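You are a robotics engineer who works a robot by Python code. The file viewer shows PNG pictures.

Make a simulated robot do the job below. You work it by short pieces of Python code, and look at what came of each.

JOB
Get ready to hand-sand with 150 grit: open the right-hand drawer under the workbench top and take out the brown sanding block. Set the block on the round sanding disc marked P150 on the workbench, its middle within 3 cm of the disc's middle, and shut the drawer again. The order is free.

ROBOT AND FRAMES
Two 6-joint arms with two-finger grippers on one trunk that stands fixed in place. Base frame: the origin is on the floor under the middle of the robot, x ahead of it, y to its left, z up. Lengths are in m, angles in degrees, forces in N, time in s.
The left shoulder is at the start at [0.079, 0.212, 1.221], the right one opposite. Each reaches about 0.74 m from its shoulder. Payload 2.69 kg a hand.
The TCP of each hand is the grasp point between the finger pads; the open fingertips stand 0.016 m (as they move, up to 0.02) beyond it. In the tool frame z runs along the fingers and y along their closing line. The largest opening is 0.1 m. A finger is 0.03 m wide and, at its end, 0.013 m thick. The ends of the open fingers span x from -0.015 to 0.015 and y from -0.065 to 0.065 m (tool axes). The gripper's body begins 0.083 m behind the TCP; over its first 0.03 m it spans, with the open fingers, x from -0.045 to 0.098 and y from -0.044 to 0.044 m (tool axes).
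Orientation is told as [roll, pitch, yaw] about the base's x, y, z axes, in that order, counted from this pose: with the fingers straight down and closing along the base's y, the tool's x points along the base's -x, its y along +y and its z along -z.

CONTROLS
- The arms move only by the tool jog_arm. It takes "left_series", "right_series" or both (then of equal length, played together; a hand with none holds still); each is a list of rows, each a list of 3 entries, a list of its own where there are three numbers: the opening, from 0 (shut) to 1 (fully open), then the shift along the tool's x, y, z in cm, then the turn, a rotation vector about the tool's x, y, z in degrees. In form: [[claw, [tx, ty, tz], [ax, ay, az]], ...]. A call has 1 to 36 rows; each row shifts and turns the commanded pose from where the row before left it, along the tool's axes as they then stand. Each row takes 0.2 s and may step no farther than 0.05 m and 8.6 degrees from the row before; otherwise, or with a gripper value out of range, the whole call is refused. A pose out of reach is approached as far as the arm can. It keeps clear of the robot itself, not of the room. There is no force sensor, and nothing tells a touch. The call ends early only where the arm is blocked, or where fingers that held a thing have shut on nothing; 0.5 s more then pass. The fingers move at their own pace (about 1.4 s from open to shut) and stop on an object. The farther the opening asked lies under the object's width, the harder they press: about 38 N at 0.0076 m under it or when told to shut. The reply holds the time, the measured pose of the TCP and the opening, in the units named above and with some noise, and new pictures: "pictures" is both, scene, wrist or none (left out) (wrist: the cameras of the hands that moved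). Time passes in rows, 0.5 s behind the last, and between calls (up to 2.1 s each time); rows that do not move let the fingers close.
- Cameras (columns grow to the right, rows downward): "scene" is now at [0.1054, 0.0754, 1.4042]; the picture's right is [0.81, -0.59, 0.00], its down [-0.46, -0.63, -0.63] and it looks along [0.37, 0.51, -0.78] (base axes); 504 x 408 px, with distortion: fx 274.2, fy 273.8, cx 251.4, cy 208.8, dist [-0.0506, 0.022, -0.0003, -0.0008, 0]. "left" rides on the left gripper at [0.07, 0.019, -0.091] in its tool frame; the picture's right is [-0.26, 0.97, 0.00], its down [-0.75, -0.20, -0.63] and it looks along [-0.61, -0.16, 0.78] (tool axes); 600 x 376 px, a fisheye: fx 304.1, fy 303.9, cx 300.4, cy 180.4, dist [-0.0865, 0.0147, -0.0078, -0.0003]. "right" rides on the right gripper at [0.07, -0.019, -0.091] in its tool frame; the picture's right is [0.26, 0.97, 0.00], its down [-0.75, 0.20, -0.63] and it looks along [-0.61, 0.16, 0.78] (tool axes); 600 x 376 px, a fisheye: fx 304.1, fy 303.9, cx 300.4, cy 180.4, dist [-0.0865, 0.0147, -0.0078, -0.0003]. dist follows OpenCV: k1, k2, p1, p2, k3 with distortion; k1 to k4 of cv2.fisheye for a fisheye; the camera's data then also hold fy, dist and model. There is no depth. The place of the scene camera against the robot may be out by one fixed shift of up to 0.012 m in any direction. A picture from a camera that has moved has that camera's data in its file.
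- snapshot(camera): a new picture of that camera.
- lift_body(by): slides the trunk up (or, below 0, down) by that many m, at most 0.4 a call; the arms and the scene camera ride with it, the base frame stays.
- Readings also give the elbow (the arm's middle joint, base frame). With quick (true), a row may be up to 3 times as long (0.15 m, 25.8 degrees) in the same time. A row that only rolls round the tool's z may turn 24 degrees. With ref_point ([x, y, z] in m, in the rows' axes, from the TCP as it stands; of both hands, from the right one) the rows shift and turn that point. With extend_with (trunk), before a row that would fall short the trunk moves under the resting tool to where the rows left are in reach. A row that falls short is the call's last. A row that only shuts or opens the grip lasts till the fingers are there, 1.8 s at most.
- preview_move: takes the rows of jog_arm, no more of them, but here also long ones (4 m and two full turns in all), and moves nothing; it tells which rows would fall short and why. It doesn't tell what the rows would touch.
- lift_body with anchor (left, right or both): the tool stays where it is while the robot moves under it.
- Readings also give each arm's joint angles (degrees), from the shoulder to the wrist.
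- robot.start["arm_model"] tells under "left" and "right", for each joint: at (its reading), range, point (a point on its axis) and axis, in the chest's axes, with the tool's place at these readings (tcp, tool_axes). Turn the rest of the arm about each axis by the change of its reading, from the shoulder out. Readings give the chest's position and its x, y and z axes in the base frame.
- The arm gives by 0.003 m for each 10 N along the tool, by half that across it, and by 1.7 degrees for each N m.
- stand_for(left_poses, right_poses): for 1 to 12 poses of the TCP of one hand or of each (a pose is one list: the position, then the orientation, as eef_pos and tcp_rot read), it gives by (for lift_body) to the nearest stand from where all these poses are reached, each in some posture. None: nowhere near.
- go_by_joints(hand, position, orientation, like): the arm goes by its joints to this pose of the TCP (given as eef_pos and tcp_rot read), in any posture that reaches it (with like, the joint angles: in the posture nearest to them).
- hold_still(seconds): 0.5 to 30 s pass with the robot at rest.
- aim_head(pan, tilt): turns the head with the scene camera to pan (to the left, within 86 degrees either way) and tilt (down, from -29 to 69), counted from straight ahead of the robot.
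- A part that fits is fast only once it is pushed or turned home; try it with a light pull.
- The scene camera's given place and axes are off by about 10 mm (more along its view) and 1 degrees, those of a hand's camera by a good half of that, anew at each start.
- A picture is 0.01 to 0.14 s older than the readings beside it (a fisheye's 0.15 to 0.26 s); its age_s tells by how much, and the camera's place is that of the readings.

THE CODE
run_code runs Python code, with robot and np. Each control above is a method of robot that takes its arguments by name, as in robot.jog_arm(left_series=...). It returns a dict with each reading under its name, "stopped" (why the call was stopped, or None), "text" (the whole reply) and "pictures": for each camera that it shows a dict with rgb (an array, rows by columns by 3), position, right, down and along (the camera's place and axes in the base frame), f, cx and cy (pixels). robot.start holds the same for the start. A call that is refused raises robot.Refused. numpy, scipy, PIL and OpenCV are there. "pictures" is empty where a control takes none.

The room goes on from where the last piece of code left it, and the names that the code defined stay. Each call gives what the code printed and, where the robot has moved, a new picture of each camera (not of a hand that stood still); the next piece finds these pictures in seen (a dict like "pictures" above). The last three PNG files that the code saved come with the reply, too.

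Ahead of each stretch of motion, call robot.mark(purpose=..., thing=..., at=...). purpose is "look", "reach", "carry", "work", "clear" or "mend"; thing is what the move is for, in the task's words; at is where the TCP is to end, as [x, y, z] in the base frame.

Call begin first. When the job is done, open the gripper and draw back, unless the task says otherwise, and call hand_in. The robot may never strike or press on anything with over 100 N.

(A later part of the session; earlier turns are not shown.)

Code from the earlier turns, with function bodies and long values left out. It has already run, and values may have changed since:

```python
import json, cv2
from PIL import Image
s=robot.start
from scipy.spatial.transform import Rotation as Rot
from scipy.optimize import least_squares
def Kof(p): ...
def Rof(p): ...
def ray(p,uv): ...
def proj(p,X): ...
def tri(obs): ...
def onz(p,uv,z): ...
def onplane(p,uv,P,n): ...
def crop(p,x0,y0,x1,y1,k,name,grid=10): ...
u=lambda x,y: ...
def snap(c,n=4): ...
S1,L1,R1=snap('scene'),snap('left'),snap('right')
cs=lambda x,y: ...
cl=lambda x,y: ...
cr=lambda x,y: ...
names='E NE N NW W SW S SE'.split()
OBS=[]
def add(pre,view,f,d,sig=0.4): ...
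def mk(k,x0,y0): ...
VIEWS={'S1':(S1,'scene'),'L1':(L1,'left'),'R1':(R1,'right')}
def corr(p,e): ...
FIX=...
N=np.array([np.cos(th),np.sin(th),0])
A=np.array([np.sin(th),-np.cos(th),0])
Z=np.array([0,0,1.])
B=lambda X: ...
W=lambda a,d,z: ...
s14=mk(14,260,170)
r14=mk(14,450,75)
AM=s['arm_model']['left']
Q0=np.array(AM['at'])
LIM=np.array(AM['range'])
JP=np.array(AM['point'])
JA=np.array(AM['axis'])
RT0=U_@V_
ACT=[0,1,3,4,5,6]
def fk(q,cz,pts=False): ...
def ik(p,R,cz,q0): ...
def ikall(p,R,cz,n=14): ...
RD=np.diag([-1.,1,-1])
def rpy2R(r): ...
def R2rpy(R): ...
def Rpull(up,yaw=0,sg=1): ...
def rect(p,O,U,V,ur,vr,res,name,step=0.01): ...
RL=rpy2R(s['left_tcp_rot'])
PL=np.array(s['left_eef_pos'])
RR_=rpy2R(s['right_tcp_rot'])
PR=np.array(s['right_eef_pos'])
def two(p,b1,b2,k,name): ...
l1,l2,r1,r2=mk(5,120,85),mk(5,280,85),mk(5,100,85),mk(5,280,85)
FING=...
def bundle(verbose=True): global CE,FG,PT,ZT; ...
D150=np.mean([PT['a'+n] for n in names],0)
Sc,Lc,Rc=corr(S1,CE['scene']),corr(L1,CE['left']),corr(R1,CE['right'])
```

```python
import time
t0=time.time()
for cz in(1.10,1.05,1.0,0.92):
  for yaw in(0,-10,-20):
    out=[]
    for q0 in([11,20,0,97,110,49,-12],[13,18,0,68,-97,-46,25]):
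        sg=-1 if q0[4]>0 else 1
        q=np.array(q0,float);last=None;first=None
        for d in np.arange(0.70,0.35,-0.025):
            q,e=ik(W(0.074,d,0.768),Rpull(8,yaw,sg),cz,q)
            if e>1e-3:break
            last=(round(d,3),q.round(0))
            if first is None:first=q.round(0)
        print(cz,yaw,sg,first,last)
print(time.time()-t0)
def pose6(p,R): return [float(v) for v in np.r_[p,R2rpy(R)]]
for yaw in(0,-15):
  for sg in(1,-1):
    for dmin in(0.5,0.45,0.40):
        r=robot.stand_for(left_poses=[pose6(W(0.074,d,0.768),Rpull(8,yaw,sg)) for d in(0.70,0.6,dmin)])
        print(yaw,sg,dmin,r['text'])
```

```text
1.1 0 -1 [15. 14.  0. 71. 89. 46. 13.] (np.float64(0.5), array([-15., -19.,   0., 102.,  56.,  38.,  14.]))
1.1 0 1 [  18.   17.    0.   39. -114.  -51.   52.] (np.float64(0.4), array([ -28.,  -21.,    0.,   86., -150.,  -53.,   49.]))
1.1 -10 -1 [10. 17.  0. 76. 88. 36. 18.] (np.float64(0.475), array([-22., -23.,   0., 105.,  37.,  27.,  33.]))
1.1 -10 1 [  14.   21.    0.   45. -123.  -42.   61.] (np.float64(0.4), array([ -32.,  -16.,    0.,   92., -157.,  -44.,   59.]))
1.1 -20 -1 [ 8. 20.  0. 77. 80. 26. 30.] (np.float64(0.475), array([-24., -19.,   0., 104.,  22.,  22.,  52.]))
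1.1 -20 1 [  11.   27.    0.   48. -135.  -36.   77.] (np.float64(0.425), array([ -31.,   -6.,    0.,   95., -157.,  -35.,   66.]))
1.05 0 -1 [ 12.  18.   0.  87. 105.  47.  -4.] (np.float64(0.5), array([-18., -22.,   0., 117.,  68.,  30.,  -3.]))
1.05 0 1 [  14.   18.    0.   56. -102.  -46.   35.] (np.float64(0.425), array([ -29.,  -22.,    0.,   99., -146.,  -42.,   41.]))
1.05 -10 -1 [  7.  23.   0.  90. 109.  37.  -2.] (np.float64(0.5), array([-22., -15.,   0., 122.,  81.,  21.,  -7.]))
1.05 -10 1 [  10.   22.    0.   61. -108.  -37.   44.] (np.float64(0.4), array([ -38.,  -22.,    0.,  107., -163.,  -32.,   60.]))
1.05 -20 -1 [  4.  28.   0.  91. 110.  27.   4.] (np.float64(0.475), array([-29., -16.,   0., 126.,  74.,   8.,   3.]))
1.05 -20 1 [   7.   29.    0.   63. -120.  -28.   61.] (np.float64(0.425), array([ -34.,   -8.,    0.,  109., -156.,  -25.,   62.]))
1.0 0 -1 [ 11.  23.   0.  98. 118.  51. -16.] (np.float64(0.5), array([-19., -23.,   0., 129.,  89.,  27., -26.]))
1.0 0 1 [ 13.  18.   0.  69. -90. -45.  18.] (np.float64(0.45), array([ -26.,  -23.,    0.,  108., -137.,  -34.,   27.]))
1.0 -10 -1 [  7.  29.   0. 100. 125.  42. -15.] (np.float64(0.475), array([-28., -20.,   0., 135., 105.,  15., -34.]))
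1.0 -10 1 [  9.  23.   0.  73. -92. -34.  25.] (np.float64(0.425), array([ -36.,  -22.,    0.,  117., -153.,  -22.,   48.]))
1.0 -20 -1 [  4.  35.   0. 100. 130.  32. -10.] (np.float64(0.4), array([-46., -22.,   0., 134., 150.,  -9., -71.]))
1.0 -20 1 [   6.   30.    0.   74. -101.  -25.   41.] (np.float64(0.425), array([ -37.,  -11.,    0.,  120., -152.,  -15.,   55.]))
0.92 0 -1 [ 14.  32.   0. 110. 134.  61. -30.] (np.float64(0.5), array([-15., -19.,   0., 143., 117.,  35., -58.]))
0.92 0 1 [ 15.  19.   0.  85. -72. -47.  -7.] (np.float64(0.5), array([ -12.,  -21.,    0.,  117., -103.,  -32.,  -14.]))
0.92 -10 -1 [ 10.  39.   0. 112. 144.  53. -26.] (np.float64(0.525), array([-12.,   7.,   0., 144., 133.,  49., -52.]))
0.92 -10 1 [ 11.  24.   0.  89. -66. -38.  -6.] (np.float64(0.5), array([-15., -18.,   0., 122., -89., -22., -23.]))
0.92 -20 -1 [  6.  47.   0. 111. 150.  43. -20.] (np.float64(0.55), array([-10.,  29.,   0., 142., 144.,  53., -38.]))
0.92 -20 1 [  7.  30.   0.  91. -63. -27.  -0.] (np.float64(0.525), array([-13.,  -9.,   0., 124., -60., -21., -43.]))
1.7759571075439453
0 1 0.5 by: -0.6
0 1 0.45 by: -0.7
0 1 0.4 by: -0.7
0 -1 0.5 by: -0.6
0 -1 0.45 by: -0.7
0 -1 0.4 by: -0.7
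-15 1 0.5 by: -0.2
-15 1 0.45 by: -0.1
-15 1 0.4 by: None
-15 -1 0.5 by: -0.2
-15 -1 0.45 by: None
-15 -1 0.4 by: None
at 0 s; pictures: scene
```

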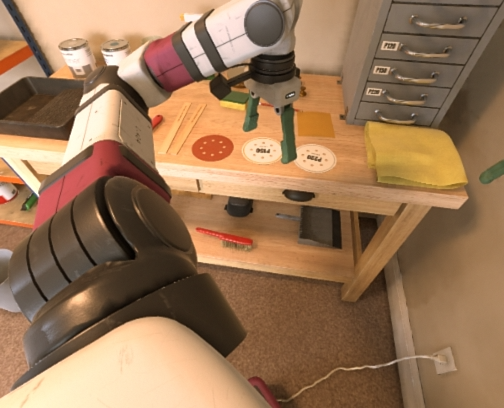

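```python
for up in(8,0):
 for yaw in(-15,-22,-30,-40):
  for sg in(1,-1):
    o=[]
    for dmin in(0.5,0.47,0.44,0.41,0.38):
        r=robot.stand_for(left_poses=[pose6(W(0.08,d,0.768),Rpull(up,yaw,sg)) for d in(0.70,0.6,dmin)])
        o.append(r['by'])
    print(up,yaw,sg,o)
```

```text
8 -15 1 [-0.2, -0.2, -0.1, None, None]
8 -15 -1 [-0.2, None, -0.1, None, None]
8 -22 1 [-0.2, -0.2, -0.2, -0.1, None]
8 -22 -1 [-0.2, -0.2, -0.2, -0.1, None]
8 -30 1 [-0.2, -0.2, -0.2, None, None]
8 -30 -1 [-0.2, None, -0.2, None, None]
8 -40 1 [-0.3, -0.2, -0.2, -0.3, -0.3]
8 -40 -1 [-0.3, -0.2, -0.7, -0.3, -0.3]
0 -15 1 [-0.2, -0.1, None, None, None]
0 -15 -1 [-0.2, None, None, None, None]
0 -22 1 [-0.2, -0.2, -0.1, None, None]
0 -22 -1 [-0.2, -0.2, -0.1, None, None]
0 -30 1 [-0.2, -0.2, -0.2, -0.2, None]
0 -30 -1 [-0.2, -0.1, -0.2, -0.2, None]
0 -40 1 [-0.2, -0.2, -0.2, -0.2, -0.1]
0 -40 -1 [-0.2, -0.2, -0.7, -0.2, -0.1]
at 0 s; pictures: scene
```

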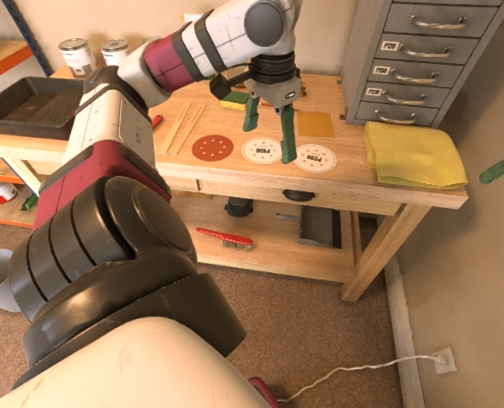

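```python
CUR=[np.array(s['left_eef_pos']),rpy2R(s['left_tcp_rot'])]; QC=np.array(s['left_joint angles']); CZ=s['chest position'][2]
def rows_of(poses,start=None):
    p,R=start or CUR; rows=[]
    for pp,RR,g in poses:
        rows.append([float(g),(100*R.T@(pp-p)).tolist(),np.degrees(Rot.from_matrix(R.T@RR).as_rotvec()).tolist()]);p,R=pp,RR
    return rows
def jpath(q0,q1,cz,n,g=1): return [(*fk(q0+(q1-q0)*t,cz),g) for t in np.linspace(0,1,n+1)[1:]]
for dz in(0.15,0.22):
 for yaw,q0,sg in((-22,[11,20,0,97,110,49,-12],-1),(-30,[11,20,0,97,110,49,-12],-1),(-22,[13,18,0,68,-97,-46,25],1)):
    R=Rpull(8,yaw,sg);pg=W(0.08,0.70,0.768+dz);pp=pg-0.09*R[:,2]
    q1,e=ik(pp,R,CZ,q0)
    ps=jpath(QC,q1,CZ,18)+[(pg,R,1)]+[(pg-N*k,R,1) for k in np.arange(0.1,0.37,0.02)]
    rows=rows_of(ps)
    print('---',dz,yaw,sg,q1.round(0),e,'len',sum(np.linalg.norm(r[1]) for r in rows[:18]),'turn',sum(np.linalg.norm(r[2]) for r in rows[:18]))
    print(np.array([B(p[0]) for p in ps[:18:3]]).round(2).tolist())
    q=q1
    for k in(0,0.1,0.15,0.2,0.22,0.24,0.26,0.28,0.3):
        q,e=ik(pg-N*k,R,CZ,q);print('   ',k,q.round(0),round(e,4))
    print(robot.preview_move(left_series=rows)['text'])
```

```text
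--- 0.15 -22 -1 [-10.  19.   0. 103.  95.  25.  12.] 2.5567724899080516e-09 len 45.732023755823185 turn 164.3165135802824
[[0.02, 0.53, 1.08], [0.1, 0.51, 1.04], [0.16, 0.51, 1.04], [0.19, 0.54, 1.03], [0.17, 0.59, 1.01], [0.11, 0.62, 0.95]]
    0 [ 6. 25.  0. 86. 98. 24. 14.] 0.0
    0.1 [ -9.  15.   0. 107. 102.  24.  -1.] 0.0
    0.15 [-16.   6.   0. 114.  97.  21.  -3.] 0.0
    0.2 [-23.  -8.   0. 119.  76.  13.   6.] 0.0
    0.22 [-24. -20.   0. 112.  23.  13.  50.] 0.0
    0.24 [-27. -23.   0. 108.   4.  18.  67.] 0.0059
    0.26 [-29. -23.   0. 105.  -6.  24.  76.] 0.017
    0.28 [-31. -23.   0. 103. -12.  29.  83.] 0.0274
    0.3 [-33. -23.   0. 101. -16.  34.  87.] 0.0374
left hand would fall short: row 16, 17, 18, 19, 26, 27, 28, 29, 30, 31, 32, 33 (row 16: the arm can't take that pose from this posture; short by 0.008 m and 3.0 degrees; no clear posture reaches the last pose from here; it does with the tool turned by [4.0, 2.0, -30.0] degrees about the base axes; with extend_with the robot looks for a place from which the rows are in reach)
--- 0.15 -30 -1 [-12.  23.   0. 101.  83.  18.  30.] 7.17276894705752e-10 len 41.16281521064574 turn 148.64426248630133
[[0.01, 0.53, 1.08], [0.09, 0.52, 1.04], [0.15, 0.53, 1.02], [0.17, 0.56, 1.01], [0.15, 0.6, 0.98], [0.09, 0.62, 0.94]]
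    0 [ 5. 26.  0. 84. 84. 16. 31.] 0.0
    0.1 [-10.  19.   0. 106. 100.  17.   7.] 0.0
    0.15 [-17.  12.   0. 114.  97.  15.   3.] 0.0
    0.2 [-24.  -3.   0. 119.  73.   7.  15.] 0.0
    0.22 [-28.  -6.   0. 123.  77.   4.   9.] 0.0042
    0.24 [-31.  -8.   0. 126.  86.   2.  -1.] 0.0082
    0.26 [-35. -11.   0. 128.  94.  -2. -10.] 0.0119
    0.28 [-39. -13.   0. 130. 102.  -5. -19.] 0.015
    0.3 [-43. -16.   0. 130. 113.  -9. -31.] 0.0169
left hand would fall short: row 17, 18, 19, 20, 27, 28, 29, 30, 31, 32, 33 (row 17: the arm can't take that pose from this posture; short by 0.021 m and 6.0 degrees; no clear posture reaches the last pose from here; it does with the tool turned by [4.0, 1.0, -30.0] degrees about the base axes; with extend_with the robot looks for a place from which the rows are in reach)
--- 0.15 -22 1 [  -7.   24.    0.   76. -126.  -32.   63.] 5.221040955671414e-10 len 55.64910287160235 turn 184.46642676322284
[[-0.0, 0.58, 1.09], [-0.01, 0.68, 1.08], [-0.06, 0.75, 1.08], [-0.1, 0.76, 1.09], [-0.07, 0.72, 1.08], [-0.0, 0.67, 1.0]]
    0 [   9.   28.    0.   58. -130.  -30.   71.] 0.0
    0.1 [  -6.   18.    0.   80. -123.  -30.   54.] 0.0
    0.15 [ -13.   12.    0.   88. -127.  -29.   51.] 0.0
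    0.2 [ -20.    5.    0.   95. -136.  -29.   53.] 0.0
    0.22 [ -23.    2.    0.   97. -141.  -28.   55.] 0.0
    0.24 [ -27.   -1.    0.  100. -146.  -28.   58.] 0.0
    0.26 [ -30.   -4.    0.  102. -153.  -28.   62.] 0.0
    0.28 [ -34.   -7.    0.  104. -160.  -28.   67.] 0.0
    0.3 [ -36.  -10.    0.  106. -164.  -28.   70.] 0.0093
left hand would fall short: row 30, 31, 32, 33 (row 30: the arm would meet the robot's body; short by 0.022 m and 0.0 degrees; no clear posture reaches the last pose from here; it does with the tool turned by [4.0, 2.0, -30.0] degrees about the base axes; with extend_with the robot looks for a place from which the rows are in reach)
--- 0.22 -22 -1 [-11.  31.   0. 117. 126.  34. -11.] 4.4029258563885696e-13 len 49.89815658575998 turn 179.85334624387212
[[0.02, 0.52, 1.08], [0.1, 0.48, 1.06], [0.16, 0.46, 1.07], [0.19, 0.49, 1.09], [0.17, 0.55, 1.09], [0.11, 0.6, 1.03]]
    0 [  4.  35.   0. 100. 131.  30. -10.] 0.0
    0.1 [ -9.  25.   0. 120. 130.  34. -22.] 0.0
    0.15 [-16.  16.   0. 128. 128.  31. -29.] 0.0
    0.2 [-24.   5.   0. 134. 127.  23. -36.] 0.0
    0.22 [-27.  -1.   0. 135. 127.  19. -39.] 0.0
    0.24 [-31.  -7.   0. 136. 127.  13. -43.] 0.0
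    0.26 [-36. -13.   0. 137. 130.   6. -48.] 0.0
    0.28 [-41. -18.   0. 137. 136.  -1. -56.] 0.0
    0.3 [-44. -18.   0. 132. 164.  -9. -83.] 0.0001
left hand would fall short: row 28, 29, 30, 31, 32, 33 (row 28: the arm would meet the robot's body; short by 0.017 m and 0.0 degrees; the last pose is in reach with the trunk moved by -0.75 m; with extend_with the robot looks for a place from which the rows are in reach)
--- 0.22 -30 -1 [-14.  39.   0. 116. 124.  27.   1.] 6.77427654692328e-12 len 45.25976658162183 turn 165.56496685318922
[[0.01, 0.52, 1.08], [0.09, 0.49, 1.05], [0.15, 0.47, 1.06], [0.17, 0.5, 1.07], [0.16, 0.55, 1.06], [0.1, 0.6, 1.02]]
    0 [  3.  40.   0.  98. 131.  21.  -4.] 0.0
    0.1 [-11.  32.   0. 119. 134.  28. -17.] 0.0
    0.15 [-17.  25.   0. 127. 133.  27. -24.] 0.0
    0.2 [-24.  15.   0. 133. 133.  21. -32.] 0.0
    0.22 [-28.  10.   0. 135. 134.  18. -36.] 0.0
    0.24 [-31.   5.   0. 137. 135.  14. -40.] 0.0
    0.26 [-35.   0.   0. 137. 138.   8. -46.] 0.0
    0.28 [-39.  -4.   0. 137. 144.   3. -55.] 0.0
    0.3 [-43.  -7.   0. 134. 164.  -5. -75.] 0.0001
left hand would fall short: row 30, 31, 32, 33 (row 30: the arm would meet the robot's body; short by 0.012 m and 0.0 degrees; no clear posture reaches the last pose from here; it does with the tool turned by [8.0, -20.0, -21.0] degrees about the base axes; with extend_with the robot looks for a place from which the rows are in reach)
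--- 0.22 -22 1 [ -10.   26.    0.   91. -102.  -26.   38.] 2.604586238934301e-12 len 43.961245109967535 turn 163.3692395278045
[[-0.0, 0.57, 1.09], [0.01, 0.66, 1.07], [-0.02, 0.73, 1.08], [-0.05, 0.74, 1.09], [-0.04, 0.71, 1.08], [0.01, 0.66, 1.04]]
    0 [   6.   31.    0.   74. -103.  -23.   44.] 0.0
    0.1 [ -7.  18.   0.  95. -98. -25.  25.] 0.0
    0.15 [ -14.   10.    0.  103. -103.  -23.   22.] 0.0
    0.2 [ -22.    2.    0.  109. -115.  -20.   28.] 0.0
    0.22 [ -25.   -1.    0.  112. -123.  -18.   32.] 0.0
    0.24 [ -29.   -4.    0.  115. -131.  -17.   39.] 0.0
    0.26 [ -33.   -8.    0.  118. -143.  -15.   48.] 0.0
    0.28 [ -37.  -11.    0.  122. -157.  -13.   61.] 0.0
    0.3 [ -40.  -12.    0.  125. -164.  -12.   68.] 0.0122
left hand would fall short: row 29, 30, 31, 32, 33 (row 29: the arm would meet the robot's body; short by 0.022 m and 0.0 degrees; the last pose is in reach with the trunk moved by -0.75 m; with extend_with the robot looks for a place from which the rows are in reach)
at 0 s; pictures: scene
```

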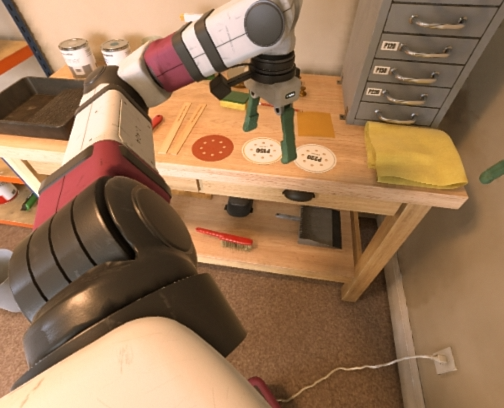

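```python
from scipy.spatial.transform import Slerp
def line(p0,R0,p1,R1,n,g0=1,g1=1,ease=False):
    sl=Slerp([0,1],Rot.from_matrix([R0,R1]));ts=np.linspace(0,1,n+1)[1:]
    if ease: ts=np.clip(ts*ts*(3-2*ts),0,1)
    return [(p0+(p1-p0)*t,sl(t).as_matrix(),g0+(g1-g0)*t) for t in ts]
def track(ps,cz,q,every=2):
    for i,(p,R,g) in enumerate(ps):
        q,e=ik(p,R,cz,q)
        if every and (i%every==every-1 or i==len(ps)-1): print('   ',i+1,B(p).round(3),q.round(0),round(e,4))
    return q
def Rdown(tilt,yaw):  # yaw: base heading toward which the fingers lean
    return Rot.from_euler('z',yaw,degrees=True).as_matrix()@Rot.from_euler('y',-tilt,degrees=True).as_matrix()@RD
for dz,yaw,sg in((0.15,-22,1),(0.22,-28,-1)):
    R=Rpull(8,yaw,sg);pg=W(0.08,0.70,0.768+dz);pp=pg-0.095*R[:,2]
    print(dz,yaw,sg,np.degrees(Rot.from_matrix(R@CUR[1].T).magnitude()))
    ps=line(*CUR,pp,R,20);q=track(ps,CZ,QC)
    print(robot.preview_move(left_series=rows_of(ps))['text'])
for cz in(1.07,1.0):
    print('pick',cz)
    for a in(-0.12,0.07,0.25):
        print(a,[q.round(0) for q in ikall(W(a,0.58,0.75),Rdown(20,45),cz,8)])
    for tilt in (10,20,30):print('place',tilt,[q.round(0) for q in ikall(D150+[0,0,0.025],Rdown(tilt,45),cz,8)])
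    print('push',[q.round(0) for q in ikall(W(0.07,0.675,0.77),Rdown(60,35),cz,8)],[q.round(0) for q in ikall(W(0.07,0.40,0.77),Rdown(60,35),cz,8)])
```

```text
0.15 -22 1 113.68522818438717
    2 [-0.009  0.545  1.077] [  22.   76.    0.  133.   84. -115.   44.] 0.0053
    4 [-0.003  0.552  1.057] [  16.   70.    0.  139.   67. -115.   36.] 0.0147
    6 [0.003 0.56  1.038] [  10.   60.    0.  142.   46. -115.   22.] 0.0263
    8 [0.009 0.568 1.019] [  13.   20.    0.  133.  -13. -115.  -25.] 0.0146
    10 [0.015 0.575 1.   ] [   9.   14.    0.  131.  -22. -101.  -33.] 0.0
    12 [0.021 0.583 0.981] [  1.   8.   0. 126. -30. -78. -36.] 0.0
    14 [0.027 0.59  0.962] [ -6.   6.   0. 117. -38. -55. -32.] 0.0
    16 [0.033 0.598 0.943] [-10.   9.   0. 104. -56. -35. -13.] 0.0
    18 [0.039 0.605 0.924] [-11.  18.   0.  89. -93. -27.  29.] 0.0
    20 [0.045 0.613 0.905] [  -8.   24.    0.   76. -126.  -32.   63.] 0.0
left hand would fall short: row 2, 3, 4, 5, 6, 7, 8, 9, 10, 11, 12, 13, 14, 15, 16, 17, 18, 19, 20 (row 2: joint 5 at its end (1 is at the shoulder); short by 0.011 m and 6.0 degrees; another posture of the arm reaches the last pose; with extend_with the robot looks for a place from which the rows are in reach)
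0.22 -28 -1 133.82358736947077
    2 [-0.01   0.545  1.084] [ 11.  97.   0. 126. 101. -83.  47.] 0.0
    4 [-0.005  0.553  1.071] [ -9. 117.   0. 125. 108. -47.  46.] 0.0101
    6 [0.    0.561 1.059] [-16. 115.   0. 125. 101. -34.  54.] 0.0248
    8 [0.005 0.569 1.047] [-32. 105.   0. 127.  45. -17. 100.] 0.0292
    10 [0.01  0.577 1.035] [-38.  96.   0. 115. -20.  -2. 160.] 0.0061
    12 [0.015 0.585 1.023] [-33.  80.   0. 112. -37.  -2. 172.] 0.0096
    14 [0.021 0.593 1.011] [-25.  59.   0. 108. -48.  -1. 172.] 0.0114
    16 [0.026 0.601 0.999] [-20.  44.   0. 106. -54.  -6. 172.] 0.0011
    18 [0.031 0.609 0.987] [-16.  33.   0. 104. -58. -13. 172.] 0.0156
    20 [0.036 0.617 0.975] [-12.  24.   0. 103. -60. -21. 172.] 0.0368
left hand would fall short: row 4, 5, 6, 7, 8, 9, 10, 11, 12, 13, 14, 15, 16, 17, 18, 19, 20 (row 4: the arm can't take that pose from this posture; short by 0.007 m and 6.0 degrees; another posture of the arm reaches the last pose; with extend_with the robot looks for a place from which the rows are in reach)
pick 1.07
-0.12 [array([ -16.,   80.,    0.,  101., -119.,   65., -123.])]
0.07 [array([  20.,   41.,    0.,   98., -153.,  103., -129.]), array([  20.,   17.,    0.,  105.,    3., -111.,   48.])]
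0.25 [array([ 46.,   0.,   0.,  62., -12., -95.,  55.])]
place 10 []
place 20 [array([  46.,   67.,    0.,   47., -138.,   92., -164.]), array([  44.,   56.,    0.,   68.,   37., -103.,   34.])]
place 30 [array([  36.,   70.,    0.,   62., -134.,   86., -154.]), array([ 34.,  58.,   0.,  82.,  35., -97.,  42.])]
push [array([ 10.,  17.,   0.,  95., -23., -58.,  46.])] []
pick 1.0
-0.12 [array([ -31.,  110.,    0.,  103.,  -97.,   45., -116.]), array([ -35.,  114.,    0.,  103.,  -94.,   40., -116.])]
0.07 [array([  27.,   47.,    0.,  102., -145.,  113., -125.])]
0.25 [array([  51.,    2.,    0.,   70.,  -10., -108.,   54.])]
place 10 []
place 20 [array([  57.,   69.,    0.,   44., -142.,  100., -167.]), array([  55.,   58.,    0.,   64.,   35., -110.,   30.])]
place 30 [array([  46.,   73.,    0.,   60., -136.,   94., -158.]), array([ -58.,  146.,    0.,   54.,  -18.,   41., -170.]), array([  43.,   61.,    0.,   80.,   37., -105.,   39.])]
push [array([ 15.,  21.,   0., 106., -16., -74.,  41.])] []
at 0 s; pictures: scene
```

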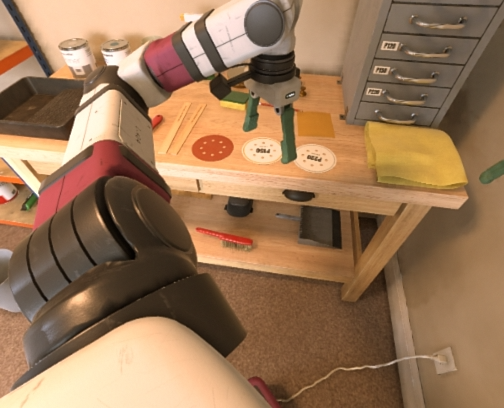

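```python
JAn=JA/np.maximum(np.linalg.norm(JA,axis=1,keepdims=True),1e-9)
def fkv(Q,cz):
    n=len(Q);R=np.tile(np.eye(3),(n,1,1));t=np.zeros((n,3))
    for i in ACT:
        Ri=Rot.from_rotvec(np.radians(Q[:,i]-Q0[i])[:,None]*JAn[i]).as_matrix()
        t=np.einsum('nij,nj->ni',R,JP[i]-Ri@JP[i])+t;R=R@Ri
    return R@np.array(AM['tcp'])+t+[0,0.0008,cz],R@RT0
def optpath(q0,q1,cz,n=16,pen=None,wj=0.0012,init=None):
    def full(x):
        Q=np.zeros((n+1,7));Q[0]=q0;Q[-1]=q1;Q[1:-1][:,ACT]=x.reshape(-1,6);return Q
    def f(x):
        Q=full(x);P,R=fkv(Q,cz)
        dr=Rot.from_matrix(R[1:]@R[:-1].transpose(0,2,1)).as_rotvec()
        r=[np.diff(P,axis=0).ravel(),0.12*dr.ravel(),wj*np.diff(Q,axis=0).ravel(),2*np.diff(P,2,axis=0).ravel(),0.24*np.diff(dr,axis=0).ravel(),2*wj*np.diff(Q,2,axis=0).ravel()]
        if pen: r.append(pen(Q,P,R).ravel())
        return np.concatenate(r)
    lo=np.tile(LIM[ACT,0]+3,n-1);hi=np.tile(LIM[ACT,1]-3,n-1)
    I=np.linspace(q0,q1,n+1) if init is None else init
    x0=np.clip(I[1:-1][:,ACT].ravel(),lo+.01,hi-.01)
    o=least_squares(f,x0,bounds=(lo,hi),x_scale=30,max_nfev=60)
    return full(o.x)
from scipy.interpolate import CubicSpline
def ease(n,k=0.25):
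    t=(np.arange(n)+0.5)/n;v=np.minimum(1,np.minimum(t,1-t)/k+0.15);return np.clip(np.cumsum(v)/v.sum(),0,1)
def poses_of(Q,cz,end,n,g0,g1,start=None):
    # follow the joint path, blending out the model's small error at both ends
    st=start or CUR;ts=ease(n);sp=CubicSpline(np.linspace(0,1,len(Q)),Q);P,R=fkv(sp(ts),cz);Pe,Re=fkv(Q[[0,-1]],cz)
    e0,e1=st[0]-Pe[0],end[0]-Pe[1];w0=Rot.from_matrix(st[1]@Re[0].T).as_rotvec();w1=Rot.from_matrix(end[1]@Re[1].T).as_rotvec()
    return [(P[i]+e0*(1-t)+e1*t,Rot.from_rotvec(w0*(1-t)+w1*t).as_matrix()@R[i],g0+(g1-g0)*t) for i,t in enumerate(ts)]
def stats(rows): print('rows',len(rows),'max step',round(max(np.linalg.norm(r[1]) for r in rows),2),'max turn',round(max(np.linalg.norm(r[2]) for r in rows),2),'len',round(sum(np.linalg.norm(r[1]) for r in rows),1),'turn',round(sum(np.linalg.norm(r[2]) for r in rows),1))
for dz in(0.12,0.14):
  for yaw in(-20,-24):
    RP=Rpull(8,yaw,1);pg=W(0.08,0.70,0.768+dz);pp=pg-0.092*RP[:,2]
    q1,e=ik(pp,RP,CZ,[-7,24,0,76,-126,-32,63])
    Q=optpath(QC,q1,CZ)
    ps=poses_of(Q,CZ,(pp,RP),22,1,0.62)
    rows=rows_of(ps+[(pg,RP,.6)]+[(pg-N*k,RP,.6) for k in np.arange(0.1,0.35,0.02)]);stats(rows[:22])
    print(dz,yaw,ik(pg,RP,CZ,q1)[0].round(0),ik(pg-0.26*N,RP,CZ,q1)[0].round(0),robot.preview_move(left_series=rows)['text'][:150])
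track(ps,CZ,QC)
```

```text
rows 22 max step 1.9 max turn 7.5 len 26.1 turn 127.0
0.12 -20 [  12.   26.    0.   48. -135.  -36.   76.] [ -28.   -4.    0.   93. -153.  -35.   63.] left hand would fall short: row 34, 35, 36 (row 34: the arm would meet the robot's body; short by 0.018 m and 0.0 degrees; no clear posture reaches th
rows 22 max step 1.89 max turn 7.48 len 26.1 turn 129.2
0.12 -24 [  11.   28.    0.   49. -142.  -34.   84.] [ -28.   -1.    0.   95. -156.  -32.   69.] left hand would fall short: row 34, 35, 36 (row 34: joint 4 at its end (1 is at the shoulder); short by 0.015 m and 0.0 degrees; no clear posture reac
rows 22 max step 1.79 max turn 7.29 len 24.5 turn 126.5
0.14 -20 [  10.   27.    0.   55. -130.  -32.   70.] [ -29.   -5.    0.   99. -152.  -31.   61.] left hand would fall short: row 33, 34, 35, 36 (row 33: the arm would meet the robot's body; short by 0.005 m and 0.0 degrees; no clear posture reache
rows 22 max step 1.78 max turn 7.25 len 24.5 turn 128.6
0.14 -24 [   9.   29.    0.   55. -136.  -30.   78.] [ -30.   -2.    0.  100. -155.  -28.   66.] left hand would fall short: row 34, 35, 36 (row 34: joint 4 at its end (1 is at the shoulder); short by 0.015 m and 0.0 degrees; no clear posture reac
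    2 [-0.013  0.547  1.085] [  24.   78.    0.  127.   91. -113.   45.] 0.0
    4 [-0.01   0.565  1.065] [  18.   75.    0.  132.   75. -110.   40.] 0.0
    6 [-0.008  0.587  1.039] [   8.   66.    0.  136.   49. -103.   31.] 0.0
    8 [-0.008  0.605  1.015] [ -1.  53.   0. 135.  23. -92.  20.] 0.0
    10 [-0.008  0.618  0.994] [ -6.  38.   0. 130.   0. -76.   9.] 0.0
    12 [-0.005  0.624  0.975] [ -9.  25.   0. 119. -22. -56.   5.] 0.0
    14 [0.003 0.625 0.956] [-10.  18.   0. 106. -46. -40.  13.] 0.0
    16 [0.015 0.623 0.937] [-10.  18.   0.  94. -73. -32.  30.] 0.0
    18 [0.029 0.62  0.917] [ -10.   21.    0.   83. -102.  -29.   50.] 0.0
    20 [0.038 0.618 0.903] [  -8.   24.    0.   77. -122.  -31.   64.] 0.0
    22 [0.043 0.617 0.895] [  -8.   25.    0.   74. -131.  -32.   70.] 0.0
at 0 s; pictures: scene
```

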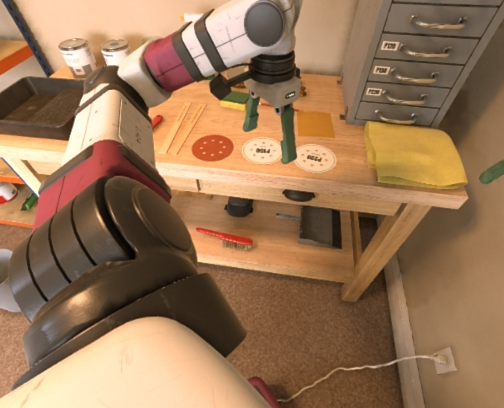

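```python
def upd(r):
    global QC,CZ,MEAS,LAST
    LAST=r;QC=np.array(r['left_joint angles']);CZ=r['chest position'][2];MEAS=[np.array(r['left_eef_pos']),rpy2R(r['left_tcp_rot'])]
    print('stopped',r['stopped'],'t',r['t'],'tcp',B(MEAS[0]),'rot',r['left_tcp_rot'],'gap',r['left_finger_gap'],'q',QC,'cz',CZ)
    print('   err',B(MEAS[0]-CUR[0]),np.degrees(Rot.from_matrix(MEAS[1]@CUR[1].T).as_rotvec()).round(2))
def go(ps,**kw):
    global CUR
    r=robot.jog_arm(left_series=rows_of(ps),**kw);CUR=[ps[-1][0].copy(),ps[-1][1].copy()];upd(r)
    if r['stopped']: print(r['text'])
    return r
dz=0.12;RP=Rpull(8,-21,1);pg=W(0.08,0.70,0.768+dz);pp=pg-0.094*RP[:,2]
q1,e=ik(pp,RP,CZ,[-7,24,0,76,-126,-32,63]);Q=optpath(QC,q1,CZ);ps=poses_of(Q,CZ,(pp,RP),23,1,0.62)
stats(rows_of(ps));print(np.array([B(p[0]) for p in ps]).max(0));pv=robot.preview_move(left_series=rows_of(ps));print(pv['text'])
if 'would fall short' not in pv['text']:
    robot.mark(purpose='reach',thing='pull of the right-hand drawer',at=(pp-dz*Z).tolist())
    r=go(ps)
    if not r['stopped'] and np.linalg.norm(MEAS[0]-CUR[0])<0.006:
        r=robot.lift_body(by=-dz);CUR[0]=CUR[0]-dz*Z;upd(r);print(r['text'])
```

```text
rows 23 max step 1.77 max turn 7.18 len 26.1 turn 127.6
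[0.0466 0.6239 1.0917]
every row is in reach
stopped None t 5.2 tcp [0.0436 0.611  0.8747] rot [98.1, 0.1, -66.1] gap 0.062 q [  -6.3   21.9    0.    68.7 -132.8  -36.1   69.2] cz 1.2196
   err [-0.003  -0.0021 -0.0002] [ 0.13 -0.05 -0.1 ]
stopped None t 7.2 tcp [0.046  0.6112 0.756 ] rot [98.1, 0.1, -66.0] gap 0.062 q [  -6.3   21.8    0.    68.8 -132.6  -36.    69. ] cz 1.101
   err [-0.0006 -0.0019  0.0011] [ 0.13 -0.05 -0.  ]
t: 7.2
left_eef_pos: [0.4647, 0.3996, 0.756]
left_tcp_rot: [98.1, 0.1, -66.0]
left_finger_gap: 0.062
left_joint angles: [-6.3, 21.8, 0.0, 68.8, -132.6, -36.0, 69.0]
left_elbow: [0.0641, 0.3194, 0.8311]
right_eef_pos: [0.5336, 0.0399, 1.0234]
right_tcp_rot: [0.1, 0.1, 0.0]
right_finger_gap: 0.0997
right_joint angles: [96.7, -0.5, 0.0, 25.7, -159.5, 115.4, -152.4]
right_elbow: [0.3574, -0.1038, 1.1519]
trunk travel left (down, up): [-0.657, 0.283]
chest position: [0.0007, -0.0005, 1.101]
chest axes: [[1.0, 0.0, 0.0002], [0.0, 1.0, 0.0001], [-0.0002, -0.0001, 1.0]]
head pan, tilt: [53.7, 51.0]
at 7 s; pictures: scene, right, left
```

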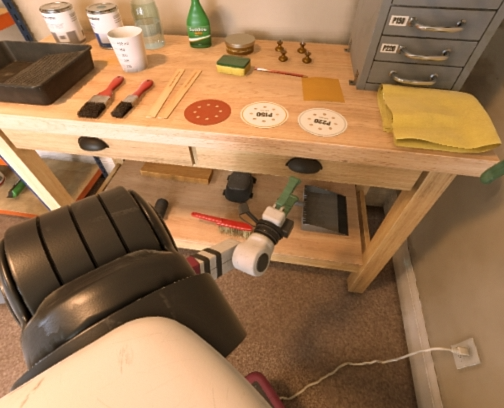

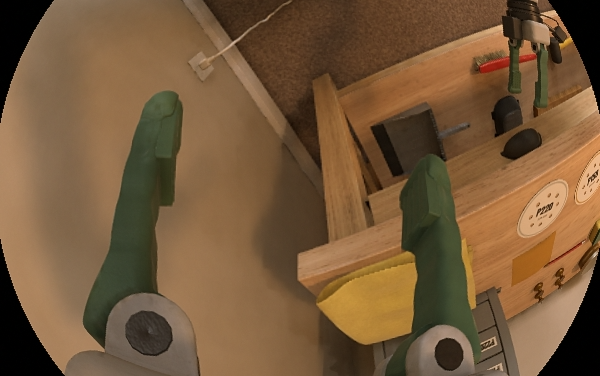

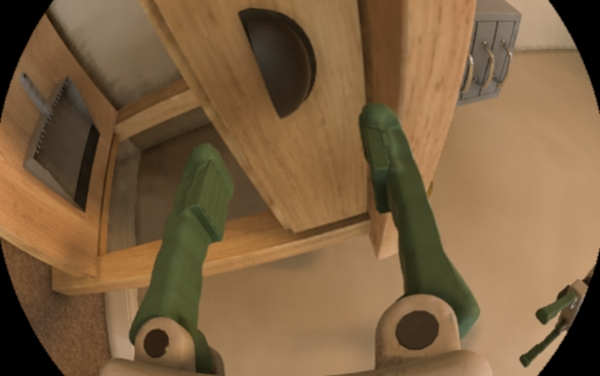

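```python
S2,L2,R2=snap('scene'),snap('left'),snap('right');M2=[MEAS[0].copy(),MEAS[1].copy()]
crop(L2,220,0,420,270,5,'a.png')
crop(S2,170,60,360,240,7,'b.png')
crop(R2,480,50,600,280,6,'c.png')
```

```text
at 7 s; pictures: a.png, b.png, c.png
```

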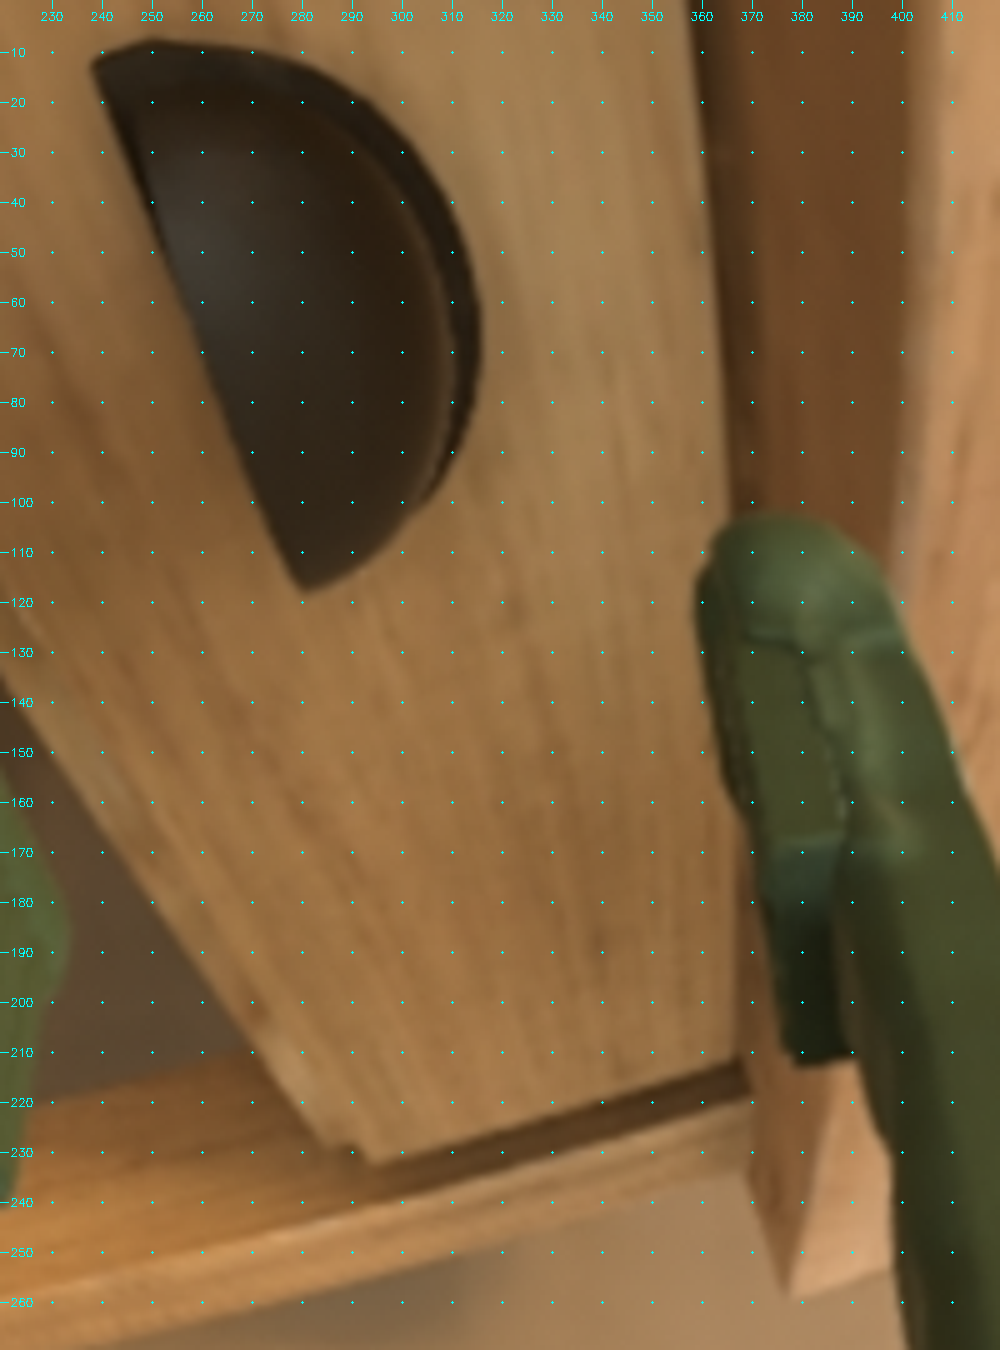

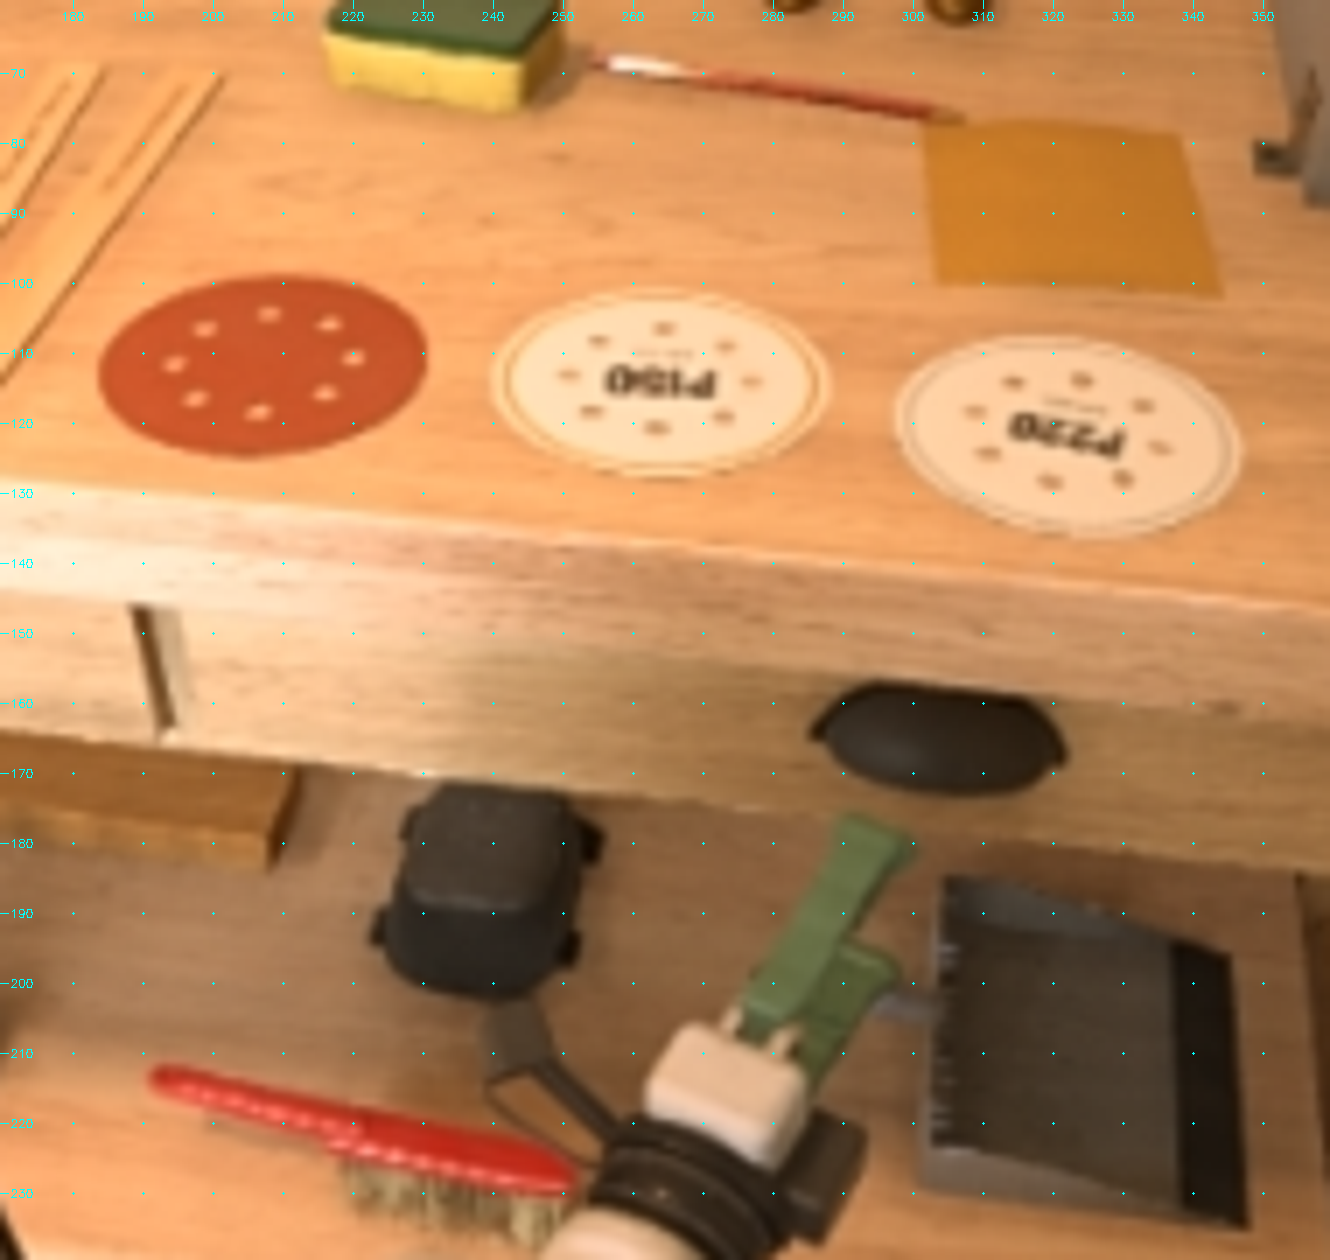

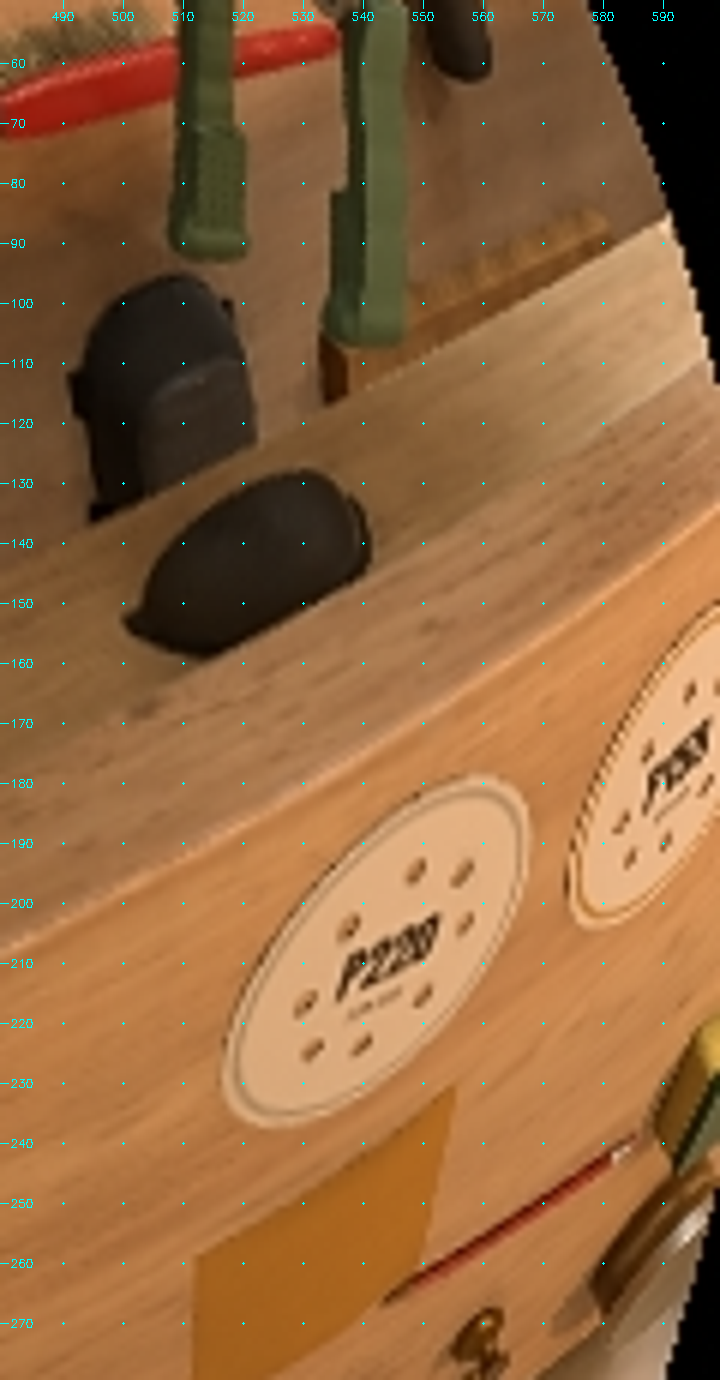

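```python
VIEWS.update(S2=(S2,'scene'),L2=(L2,'left'),R2=(R2,'right'))
a2,b2,c2=mk(5,220,0),mk(7,170,60),mk(6,480,50)
add('x','L2',a2,dict(eL=(90,63),dbr=(371,1166),cb=(789,1300),ct=(897,1266)),0.7)
add('x','L2',lambda x,y:(x,y),dict(pan=(84,212)),1.5)
add('a','S2',b2,dict(E=(569,375),SE=(599,341),S=(665,328),SW=(726,346),W=(752,382),NW=(724,416),N=(657,427),NE=(591,411)))
add('b','S2',b2,dict(E=(975,411),SE=(1014,382),S=(1082,379),SW=(1143,405),W=(1160,447),NW=(1124,478),N=(1051,482),NE=(988,453)))
add('p','S2',b2,dict(nl=(936,285),nr=(1225,298),fr=(1180,136)),0.7)
add('x','S2',b2,dict(pen=(966,119),eL=(808,738),eR=(1068,762),dbl=(165,744),pan=(1250,1229)),0.6)
add('b','R2',c2,dict(E=(465,923),NE=(462,874),N=(416,870),NW=(349,925),W=(306,1004),SW=(313,1049),S=(361,1044),SE=(423,996)))
add('a','R2',c2,dict(N=(690,692),NW=(648,752),W=(622,822),SW=(630,858),S=(665,841),SE=(706,785)))
add('p','R2',c2,dict(nl=(457,1087),nr=(193,1256)),0.7)
add('x','R2',c2,dict(pen=(382,1303),eR=(121,620)),0.6)
# left fingertips as seen by the other two cameras
tp=lambda y,z:M2[0]+M2[1]@[0,y,z]
FIX+= [('S2',tp(0.0375,0.0135),b2(874,838),1.0),('R2',tp(0.0375,0.0135),c2(367,330),1.5),('R2',tp(-0.0375,0.0135),c2(208,243),1.5)]
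bundle()
for n in PT:
    if n[0] in 'xf': print(n,B(PT[n]))
D150=np.mean([PT['a'+n] for n in names],0);print(D150,B(D150))
Sc,Lc,Rc=corr(S2,CE['scene']),corr(L2,CE['left']),corr(R2,CE['right'])
print('cam',B(Lc['position']))
print('radius',[np.linalg.norm(onz(Sc,b2(*q),ZT)-D150).round(4) for q in[(489,380),(832,384),(660,286),(660,479)]])
dF=B(PT['xeL'])[1]
rect(Lc,N*dF,A,Z,(0,0.2),(0.69,0.85),0.0002,'a.png')
rect(Sc,Z*B(PT['xeL'])[2],A,N,(0,0.16),(0.66,0.76),0.0002,'b.png')
```

```text
S1 rms 0.2 []
fix [-0.1756 -1.3124]
fix [-0.7306 -0.9369]
fix [3.5084 0.6512]
L1 rms 0.19 []
fing [[-0.2, 0.1], [-0.4, -0.1], [0.7, -0.4], [0.3, 0.4], [1.5, -0.0], [-0.1, -0.0], [-3.1, 1.6], [-0.3, -0.1]]
R1 rms 0.24 []
fing [[-0.4, -0.1], [-0.2, 0.1], [0.2, 0.5], [-0.1, 0.2], [-0.6, -0.9], [0.8, 0.2], [2.2, 0.8], [3.6, 1.2]]
S2 rms 0.21 []
fix [-0.0214  0.1239]
L2 rms 0.47 []
R2 rms 0.24 []
fix [-0.9999 -1.5637]
fix [ 0.269  -0.8515]
scene [-0.0003  0.0057  0.0046] [-0.1731 -0.3752 -0.0526]
left [ 0.0067 -0.0019 -0.0024] [-0.9228 -0.0897  0.1024]
right [-0.0011  0.0035  0.0059] [ 0.6762  0.4142 -0.2024]
zt 0.8810488808235105 sd 0.0010364822866065142 [[ 0.0116  0.0313 -0.0729]
 [ 0.01    0.0421 -0.0207]
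 [ 0.0137  0.0575  0.0154]]
fl [0.397  0.7076 0.    ]
fr [ 0.4666  0.7087 -0.0001]
xcb [0.4998 0.6621 0.8318]
xct [0.5006 0.6633 0.8757]
xdbl [-0.2565  0.7219  0.7081]
xdbr [0.3846 0.7174 0.7083]
xeL [0.0236 0.7145 0.7534]
xeR [0.1256 0.7153 0.7532]
xpan [0.3412 0.861  0.2469]
xpen [0.0587 0.9856 0.8833]
xs1 [0.6509 0.4323 0.3955]
xs2 [0.6502 0.3622 0.3983]
xs3 [0.652  0.3647 0.2808]
xs4 [0.6481 0.4311 0.2868]
[0.5047 0.5727 0.8812] [-0.0481  0.7618  0.8812]
cam [-0.0526  0.5466  0.7692]
radius [np.float64(0.0637), np.float64(0.0637), np.float64(0.0652), np.float64(0.0646)]
at 7 s; pictures: a.png, b.png
```

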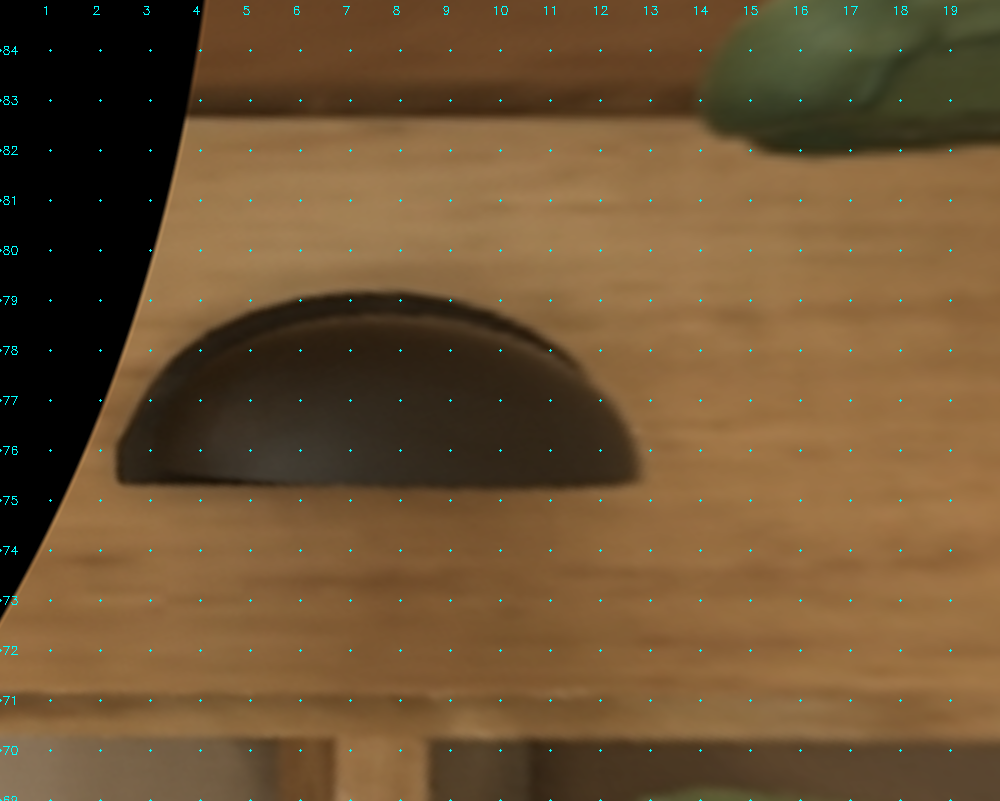

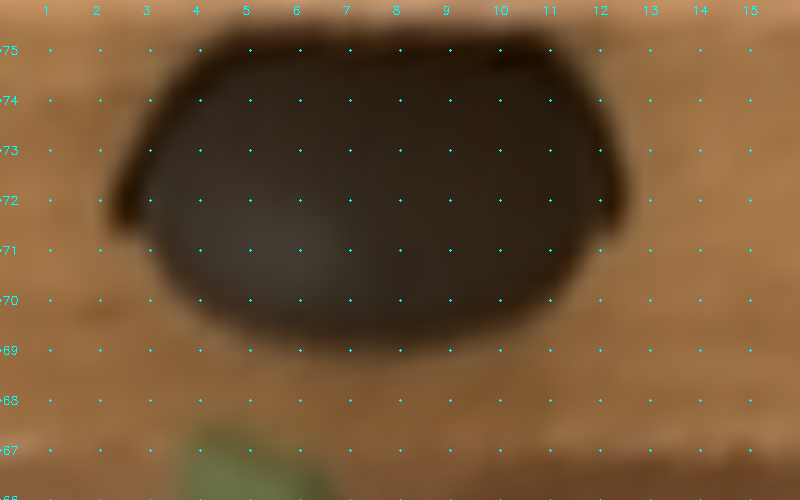

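```python
CUR=[MEAS[0].copy(),MEAS[1].copy()]
for up,yaw in((0,-21),(2,-21),(2,-24),(0,-24)):
    RG=Rpull(up,yaw,1);PG=W(0.075,0.691,0.771)
    ps=line(*CUR,PG,RG,6,0.62,0.5,True)
    ks=np.arange(0.1,0.33,0.01)
    rows=rows_of(ps+[(PG-N*k,RG,.3) for k in ks])
    print(up,yaw,ik(PG,RG,CZ,QC)[0].round(0),ik(PG-0.26*N,RG,CZ,QC)[0].round(0),robot.preview_move(left_series=rows)['text'][:150])
# direction of the drawer's front edge
e=[B(onz(Sc,b2(*q),ZT-0.002)) for q in[(20,483),(400,521),(800,558),(1300,608)]]+[B(onz(Rc,c2(*q),ZT-0.002)) for q in[(10,943),(400,733),(710,515)]]+[B(PT['xct'])]
e=np.array(e);print(e,np.degrees(np.polyfit(e[:,0],e[:,1],1)[0]))
```

```text
0 -21 [   6.   27.    0.   60. -120.  -24.   61.] [ -33.   -7.    0.  102. -149.  -23.   58.] left hand would fall short: row 24, 25, 26, 27, 28, 29 (row 24: the arm would meet the robot's body; short by 0.004 m and 0.0 degrees; the last pose i
2 -21 [   7.   27.    0.   59. -125.  -26.   66.] [ -32.   -6.    0.  100. -151.  -25.   61.] left hand would fall short: row 25, 26, 27, 28, 29 (row 25: the arm would meet the robot's body; short by 0.011 m and 0.0 degrees; the last pose is in
2 -24 [   6.   29.    0.   59. -131.  -24.   73.] [ -32.   -3.    0.  102. -154.  -23.   65.] left hand would fall short: row 26, 27, 28, 29 (row 26: the arm can't take that pose from this posture; short by 0.009 m and 0.0 degrees; the last pos
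0 -24 [   6.   29.    0.   61. -127.  -22.   69.] [ -33.   -4.    0.  103. -151.  -21.   62.] left hand would fall short: row 26, 27, 28, 29 (row 26: the arm would meet the robot's body; short by 0.011 m and 0.0 degrees; the last pose is in rea
[[-0.2637  0.6654  0.879 ]
 [-0.1257  0.6628  0.879 ]
 [ 0.012   0.6629  0.879 ]
 [ 0.1775  0.6625  0.879 ]
 [ 0.2272  0.6616  0.879 ]
 [ 0.106   0.6647  0.879 ]
 [-0.0466  0.6655  0.879 ]
 [ 0.5006  0.6633  0.8757]] -0.16821020127471475
at 7 s; pictures: scene
```

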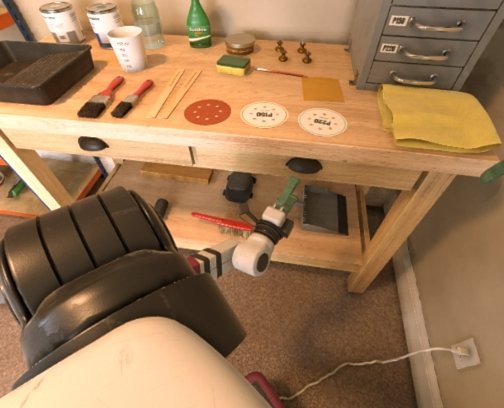

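```python
RG=Rpull(1.5,-23,1);PG=W(0.075,0.690,0.771)
ps=line(*CUR,PG,RG,7,0.62,0.52,True);stats(rows_of(ps))
robot.mark(purpose='reach',thing='pull of the right-hand drawer',at=PG.tolist())
r=go(ps)
S3,L3,R3=snap('scene',3),snap('left',3),snap('right',3)
crop(L3,160,60,440,300,4,'a.png');crop(S3,265,140,335,200,12,'b.png');crop(R3,485,100,565,175,12,'c.png')
Lc=corr(L3,CE['left']);print(proj(Lc,PT['xeL']),proj(Lc,W(0.075,0.7145,0.792)))
```

```text
rows 7 max step 1.82 max turn 1.47 len 8.5 turn 6.9
stopped None t 9.3 tcp [0.0755 0.6903 0.7713] rot [91.5, 0.0, -68.0] gap 0.0507 q [   5.9   28.1    0.    60.  -127.   -23.9   68.7] cz 1.101
   err [0.0005 0.0003 0.0003] [-0.  0. -0.]
[[182.7493  48.716 ]] [[323.7723 109.3417]]
at 9 s; pictures: scene, left, a.png, b.png, c.png
```

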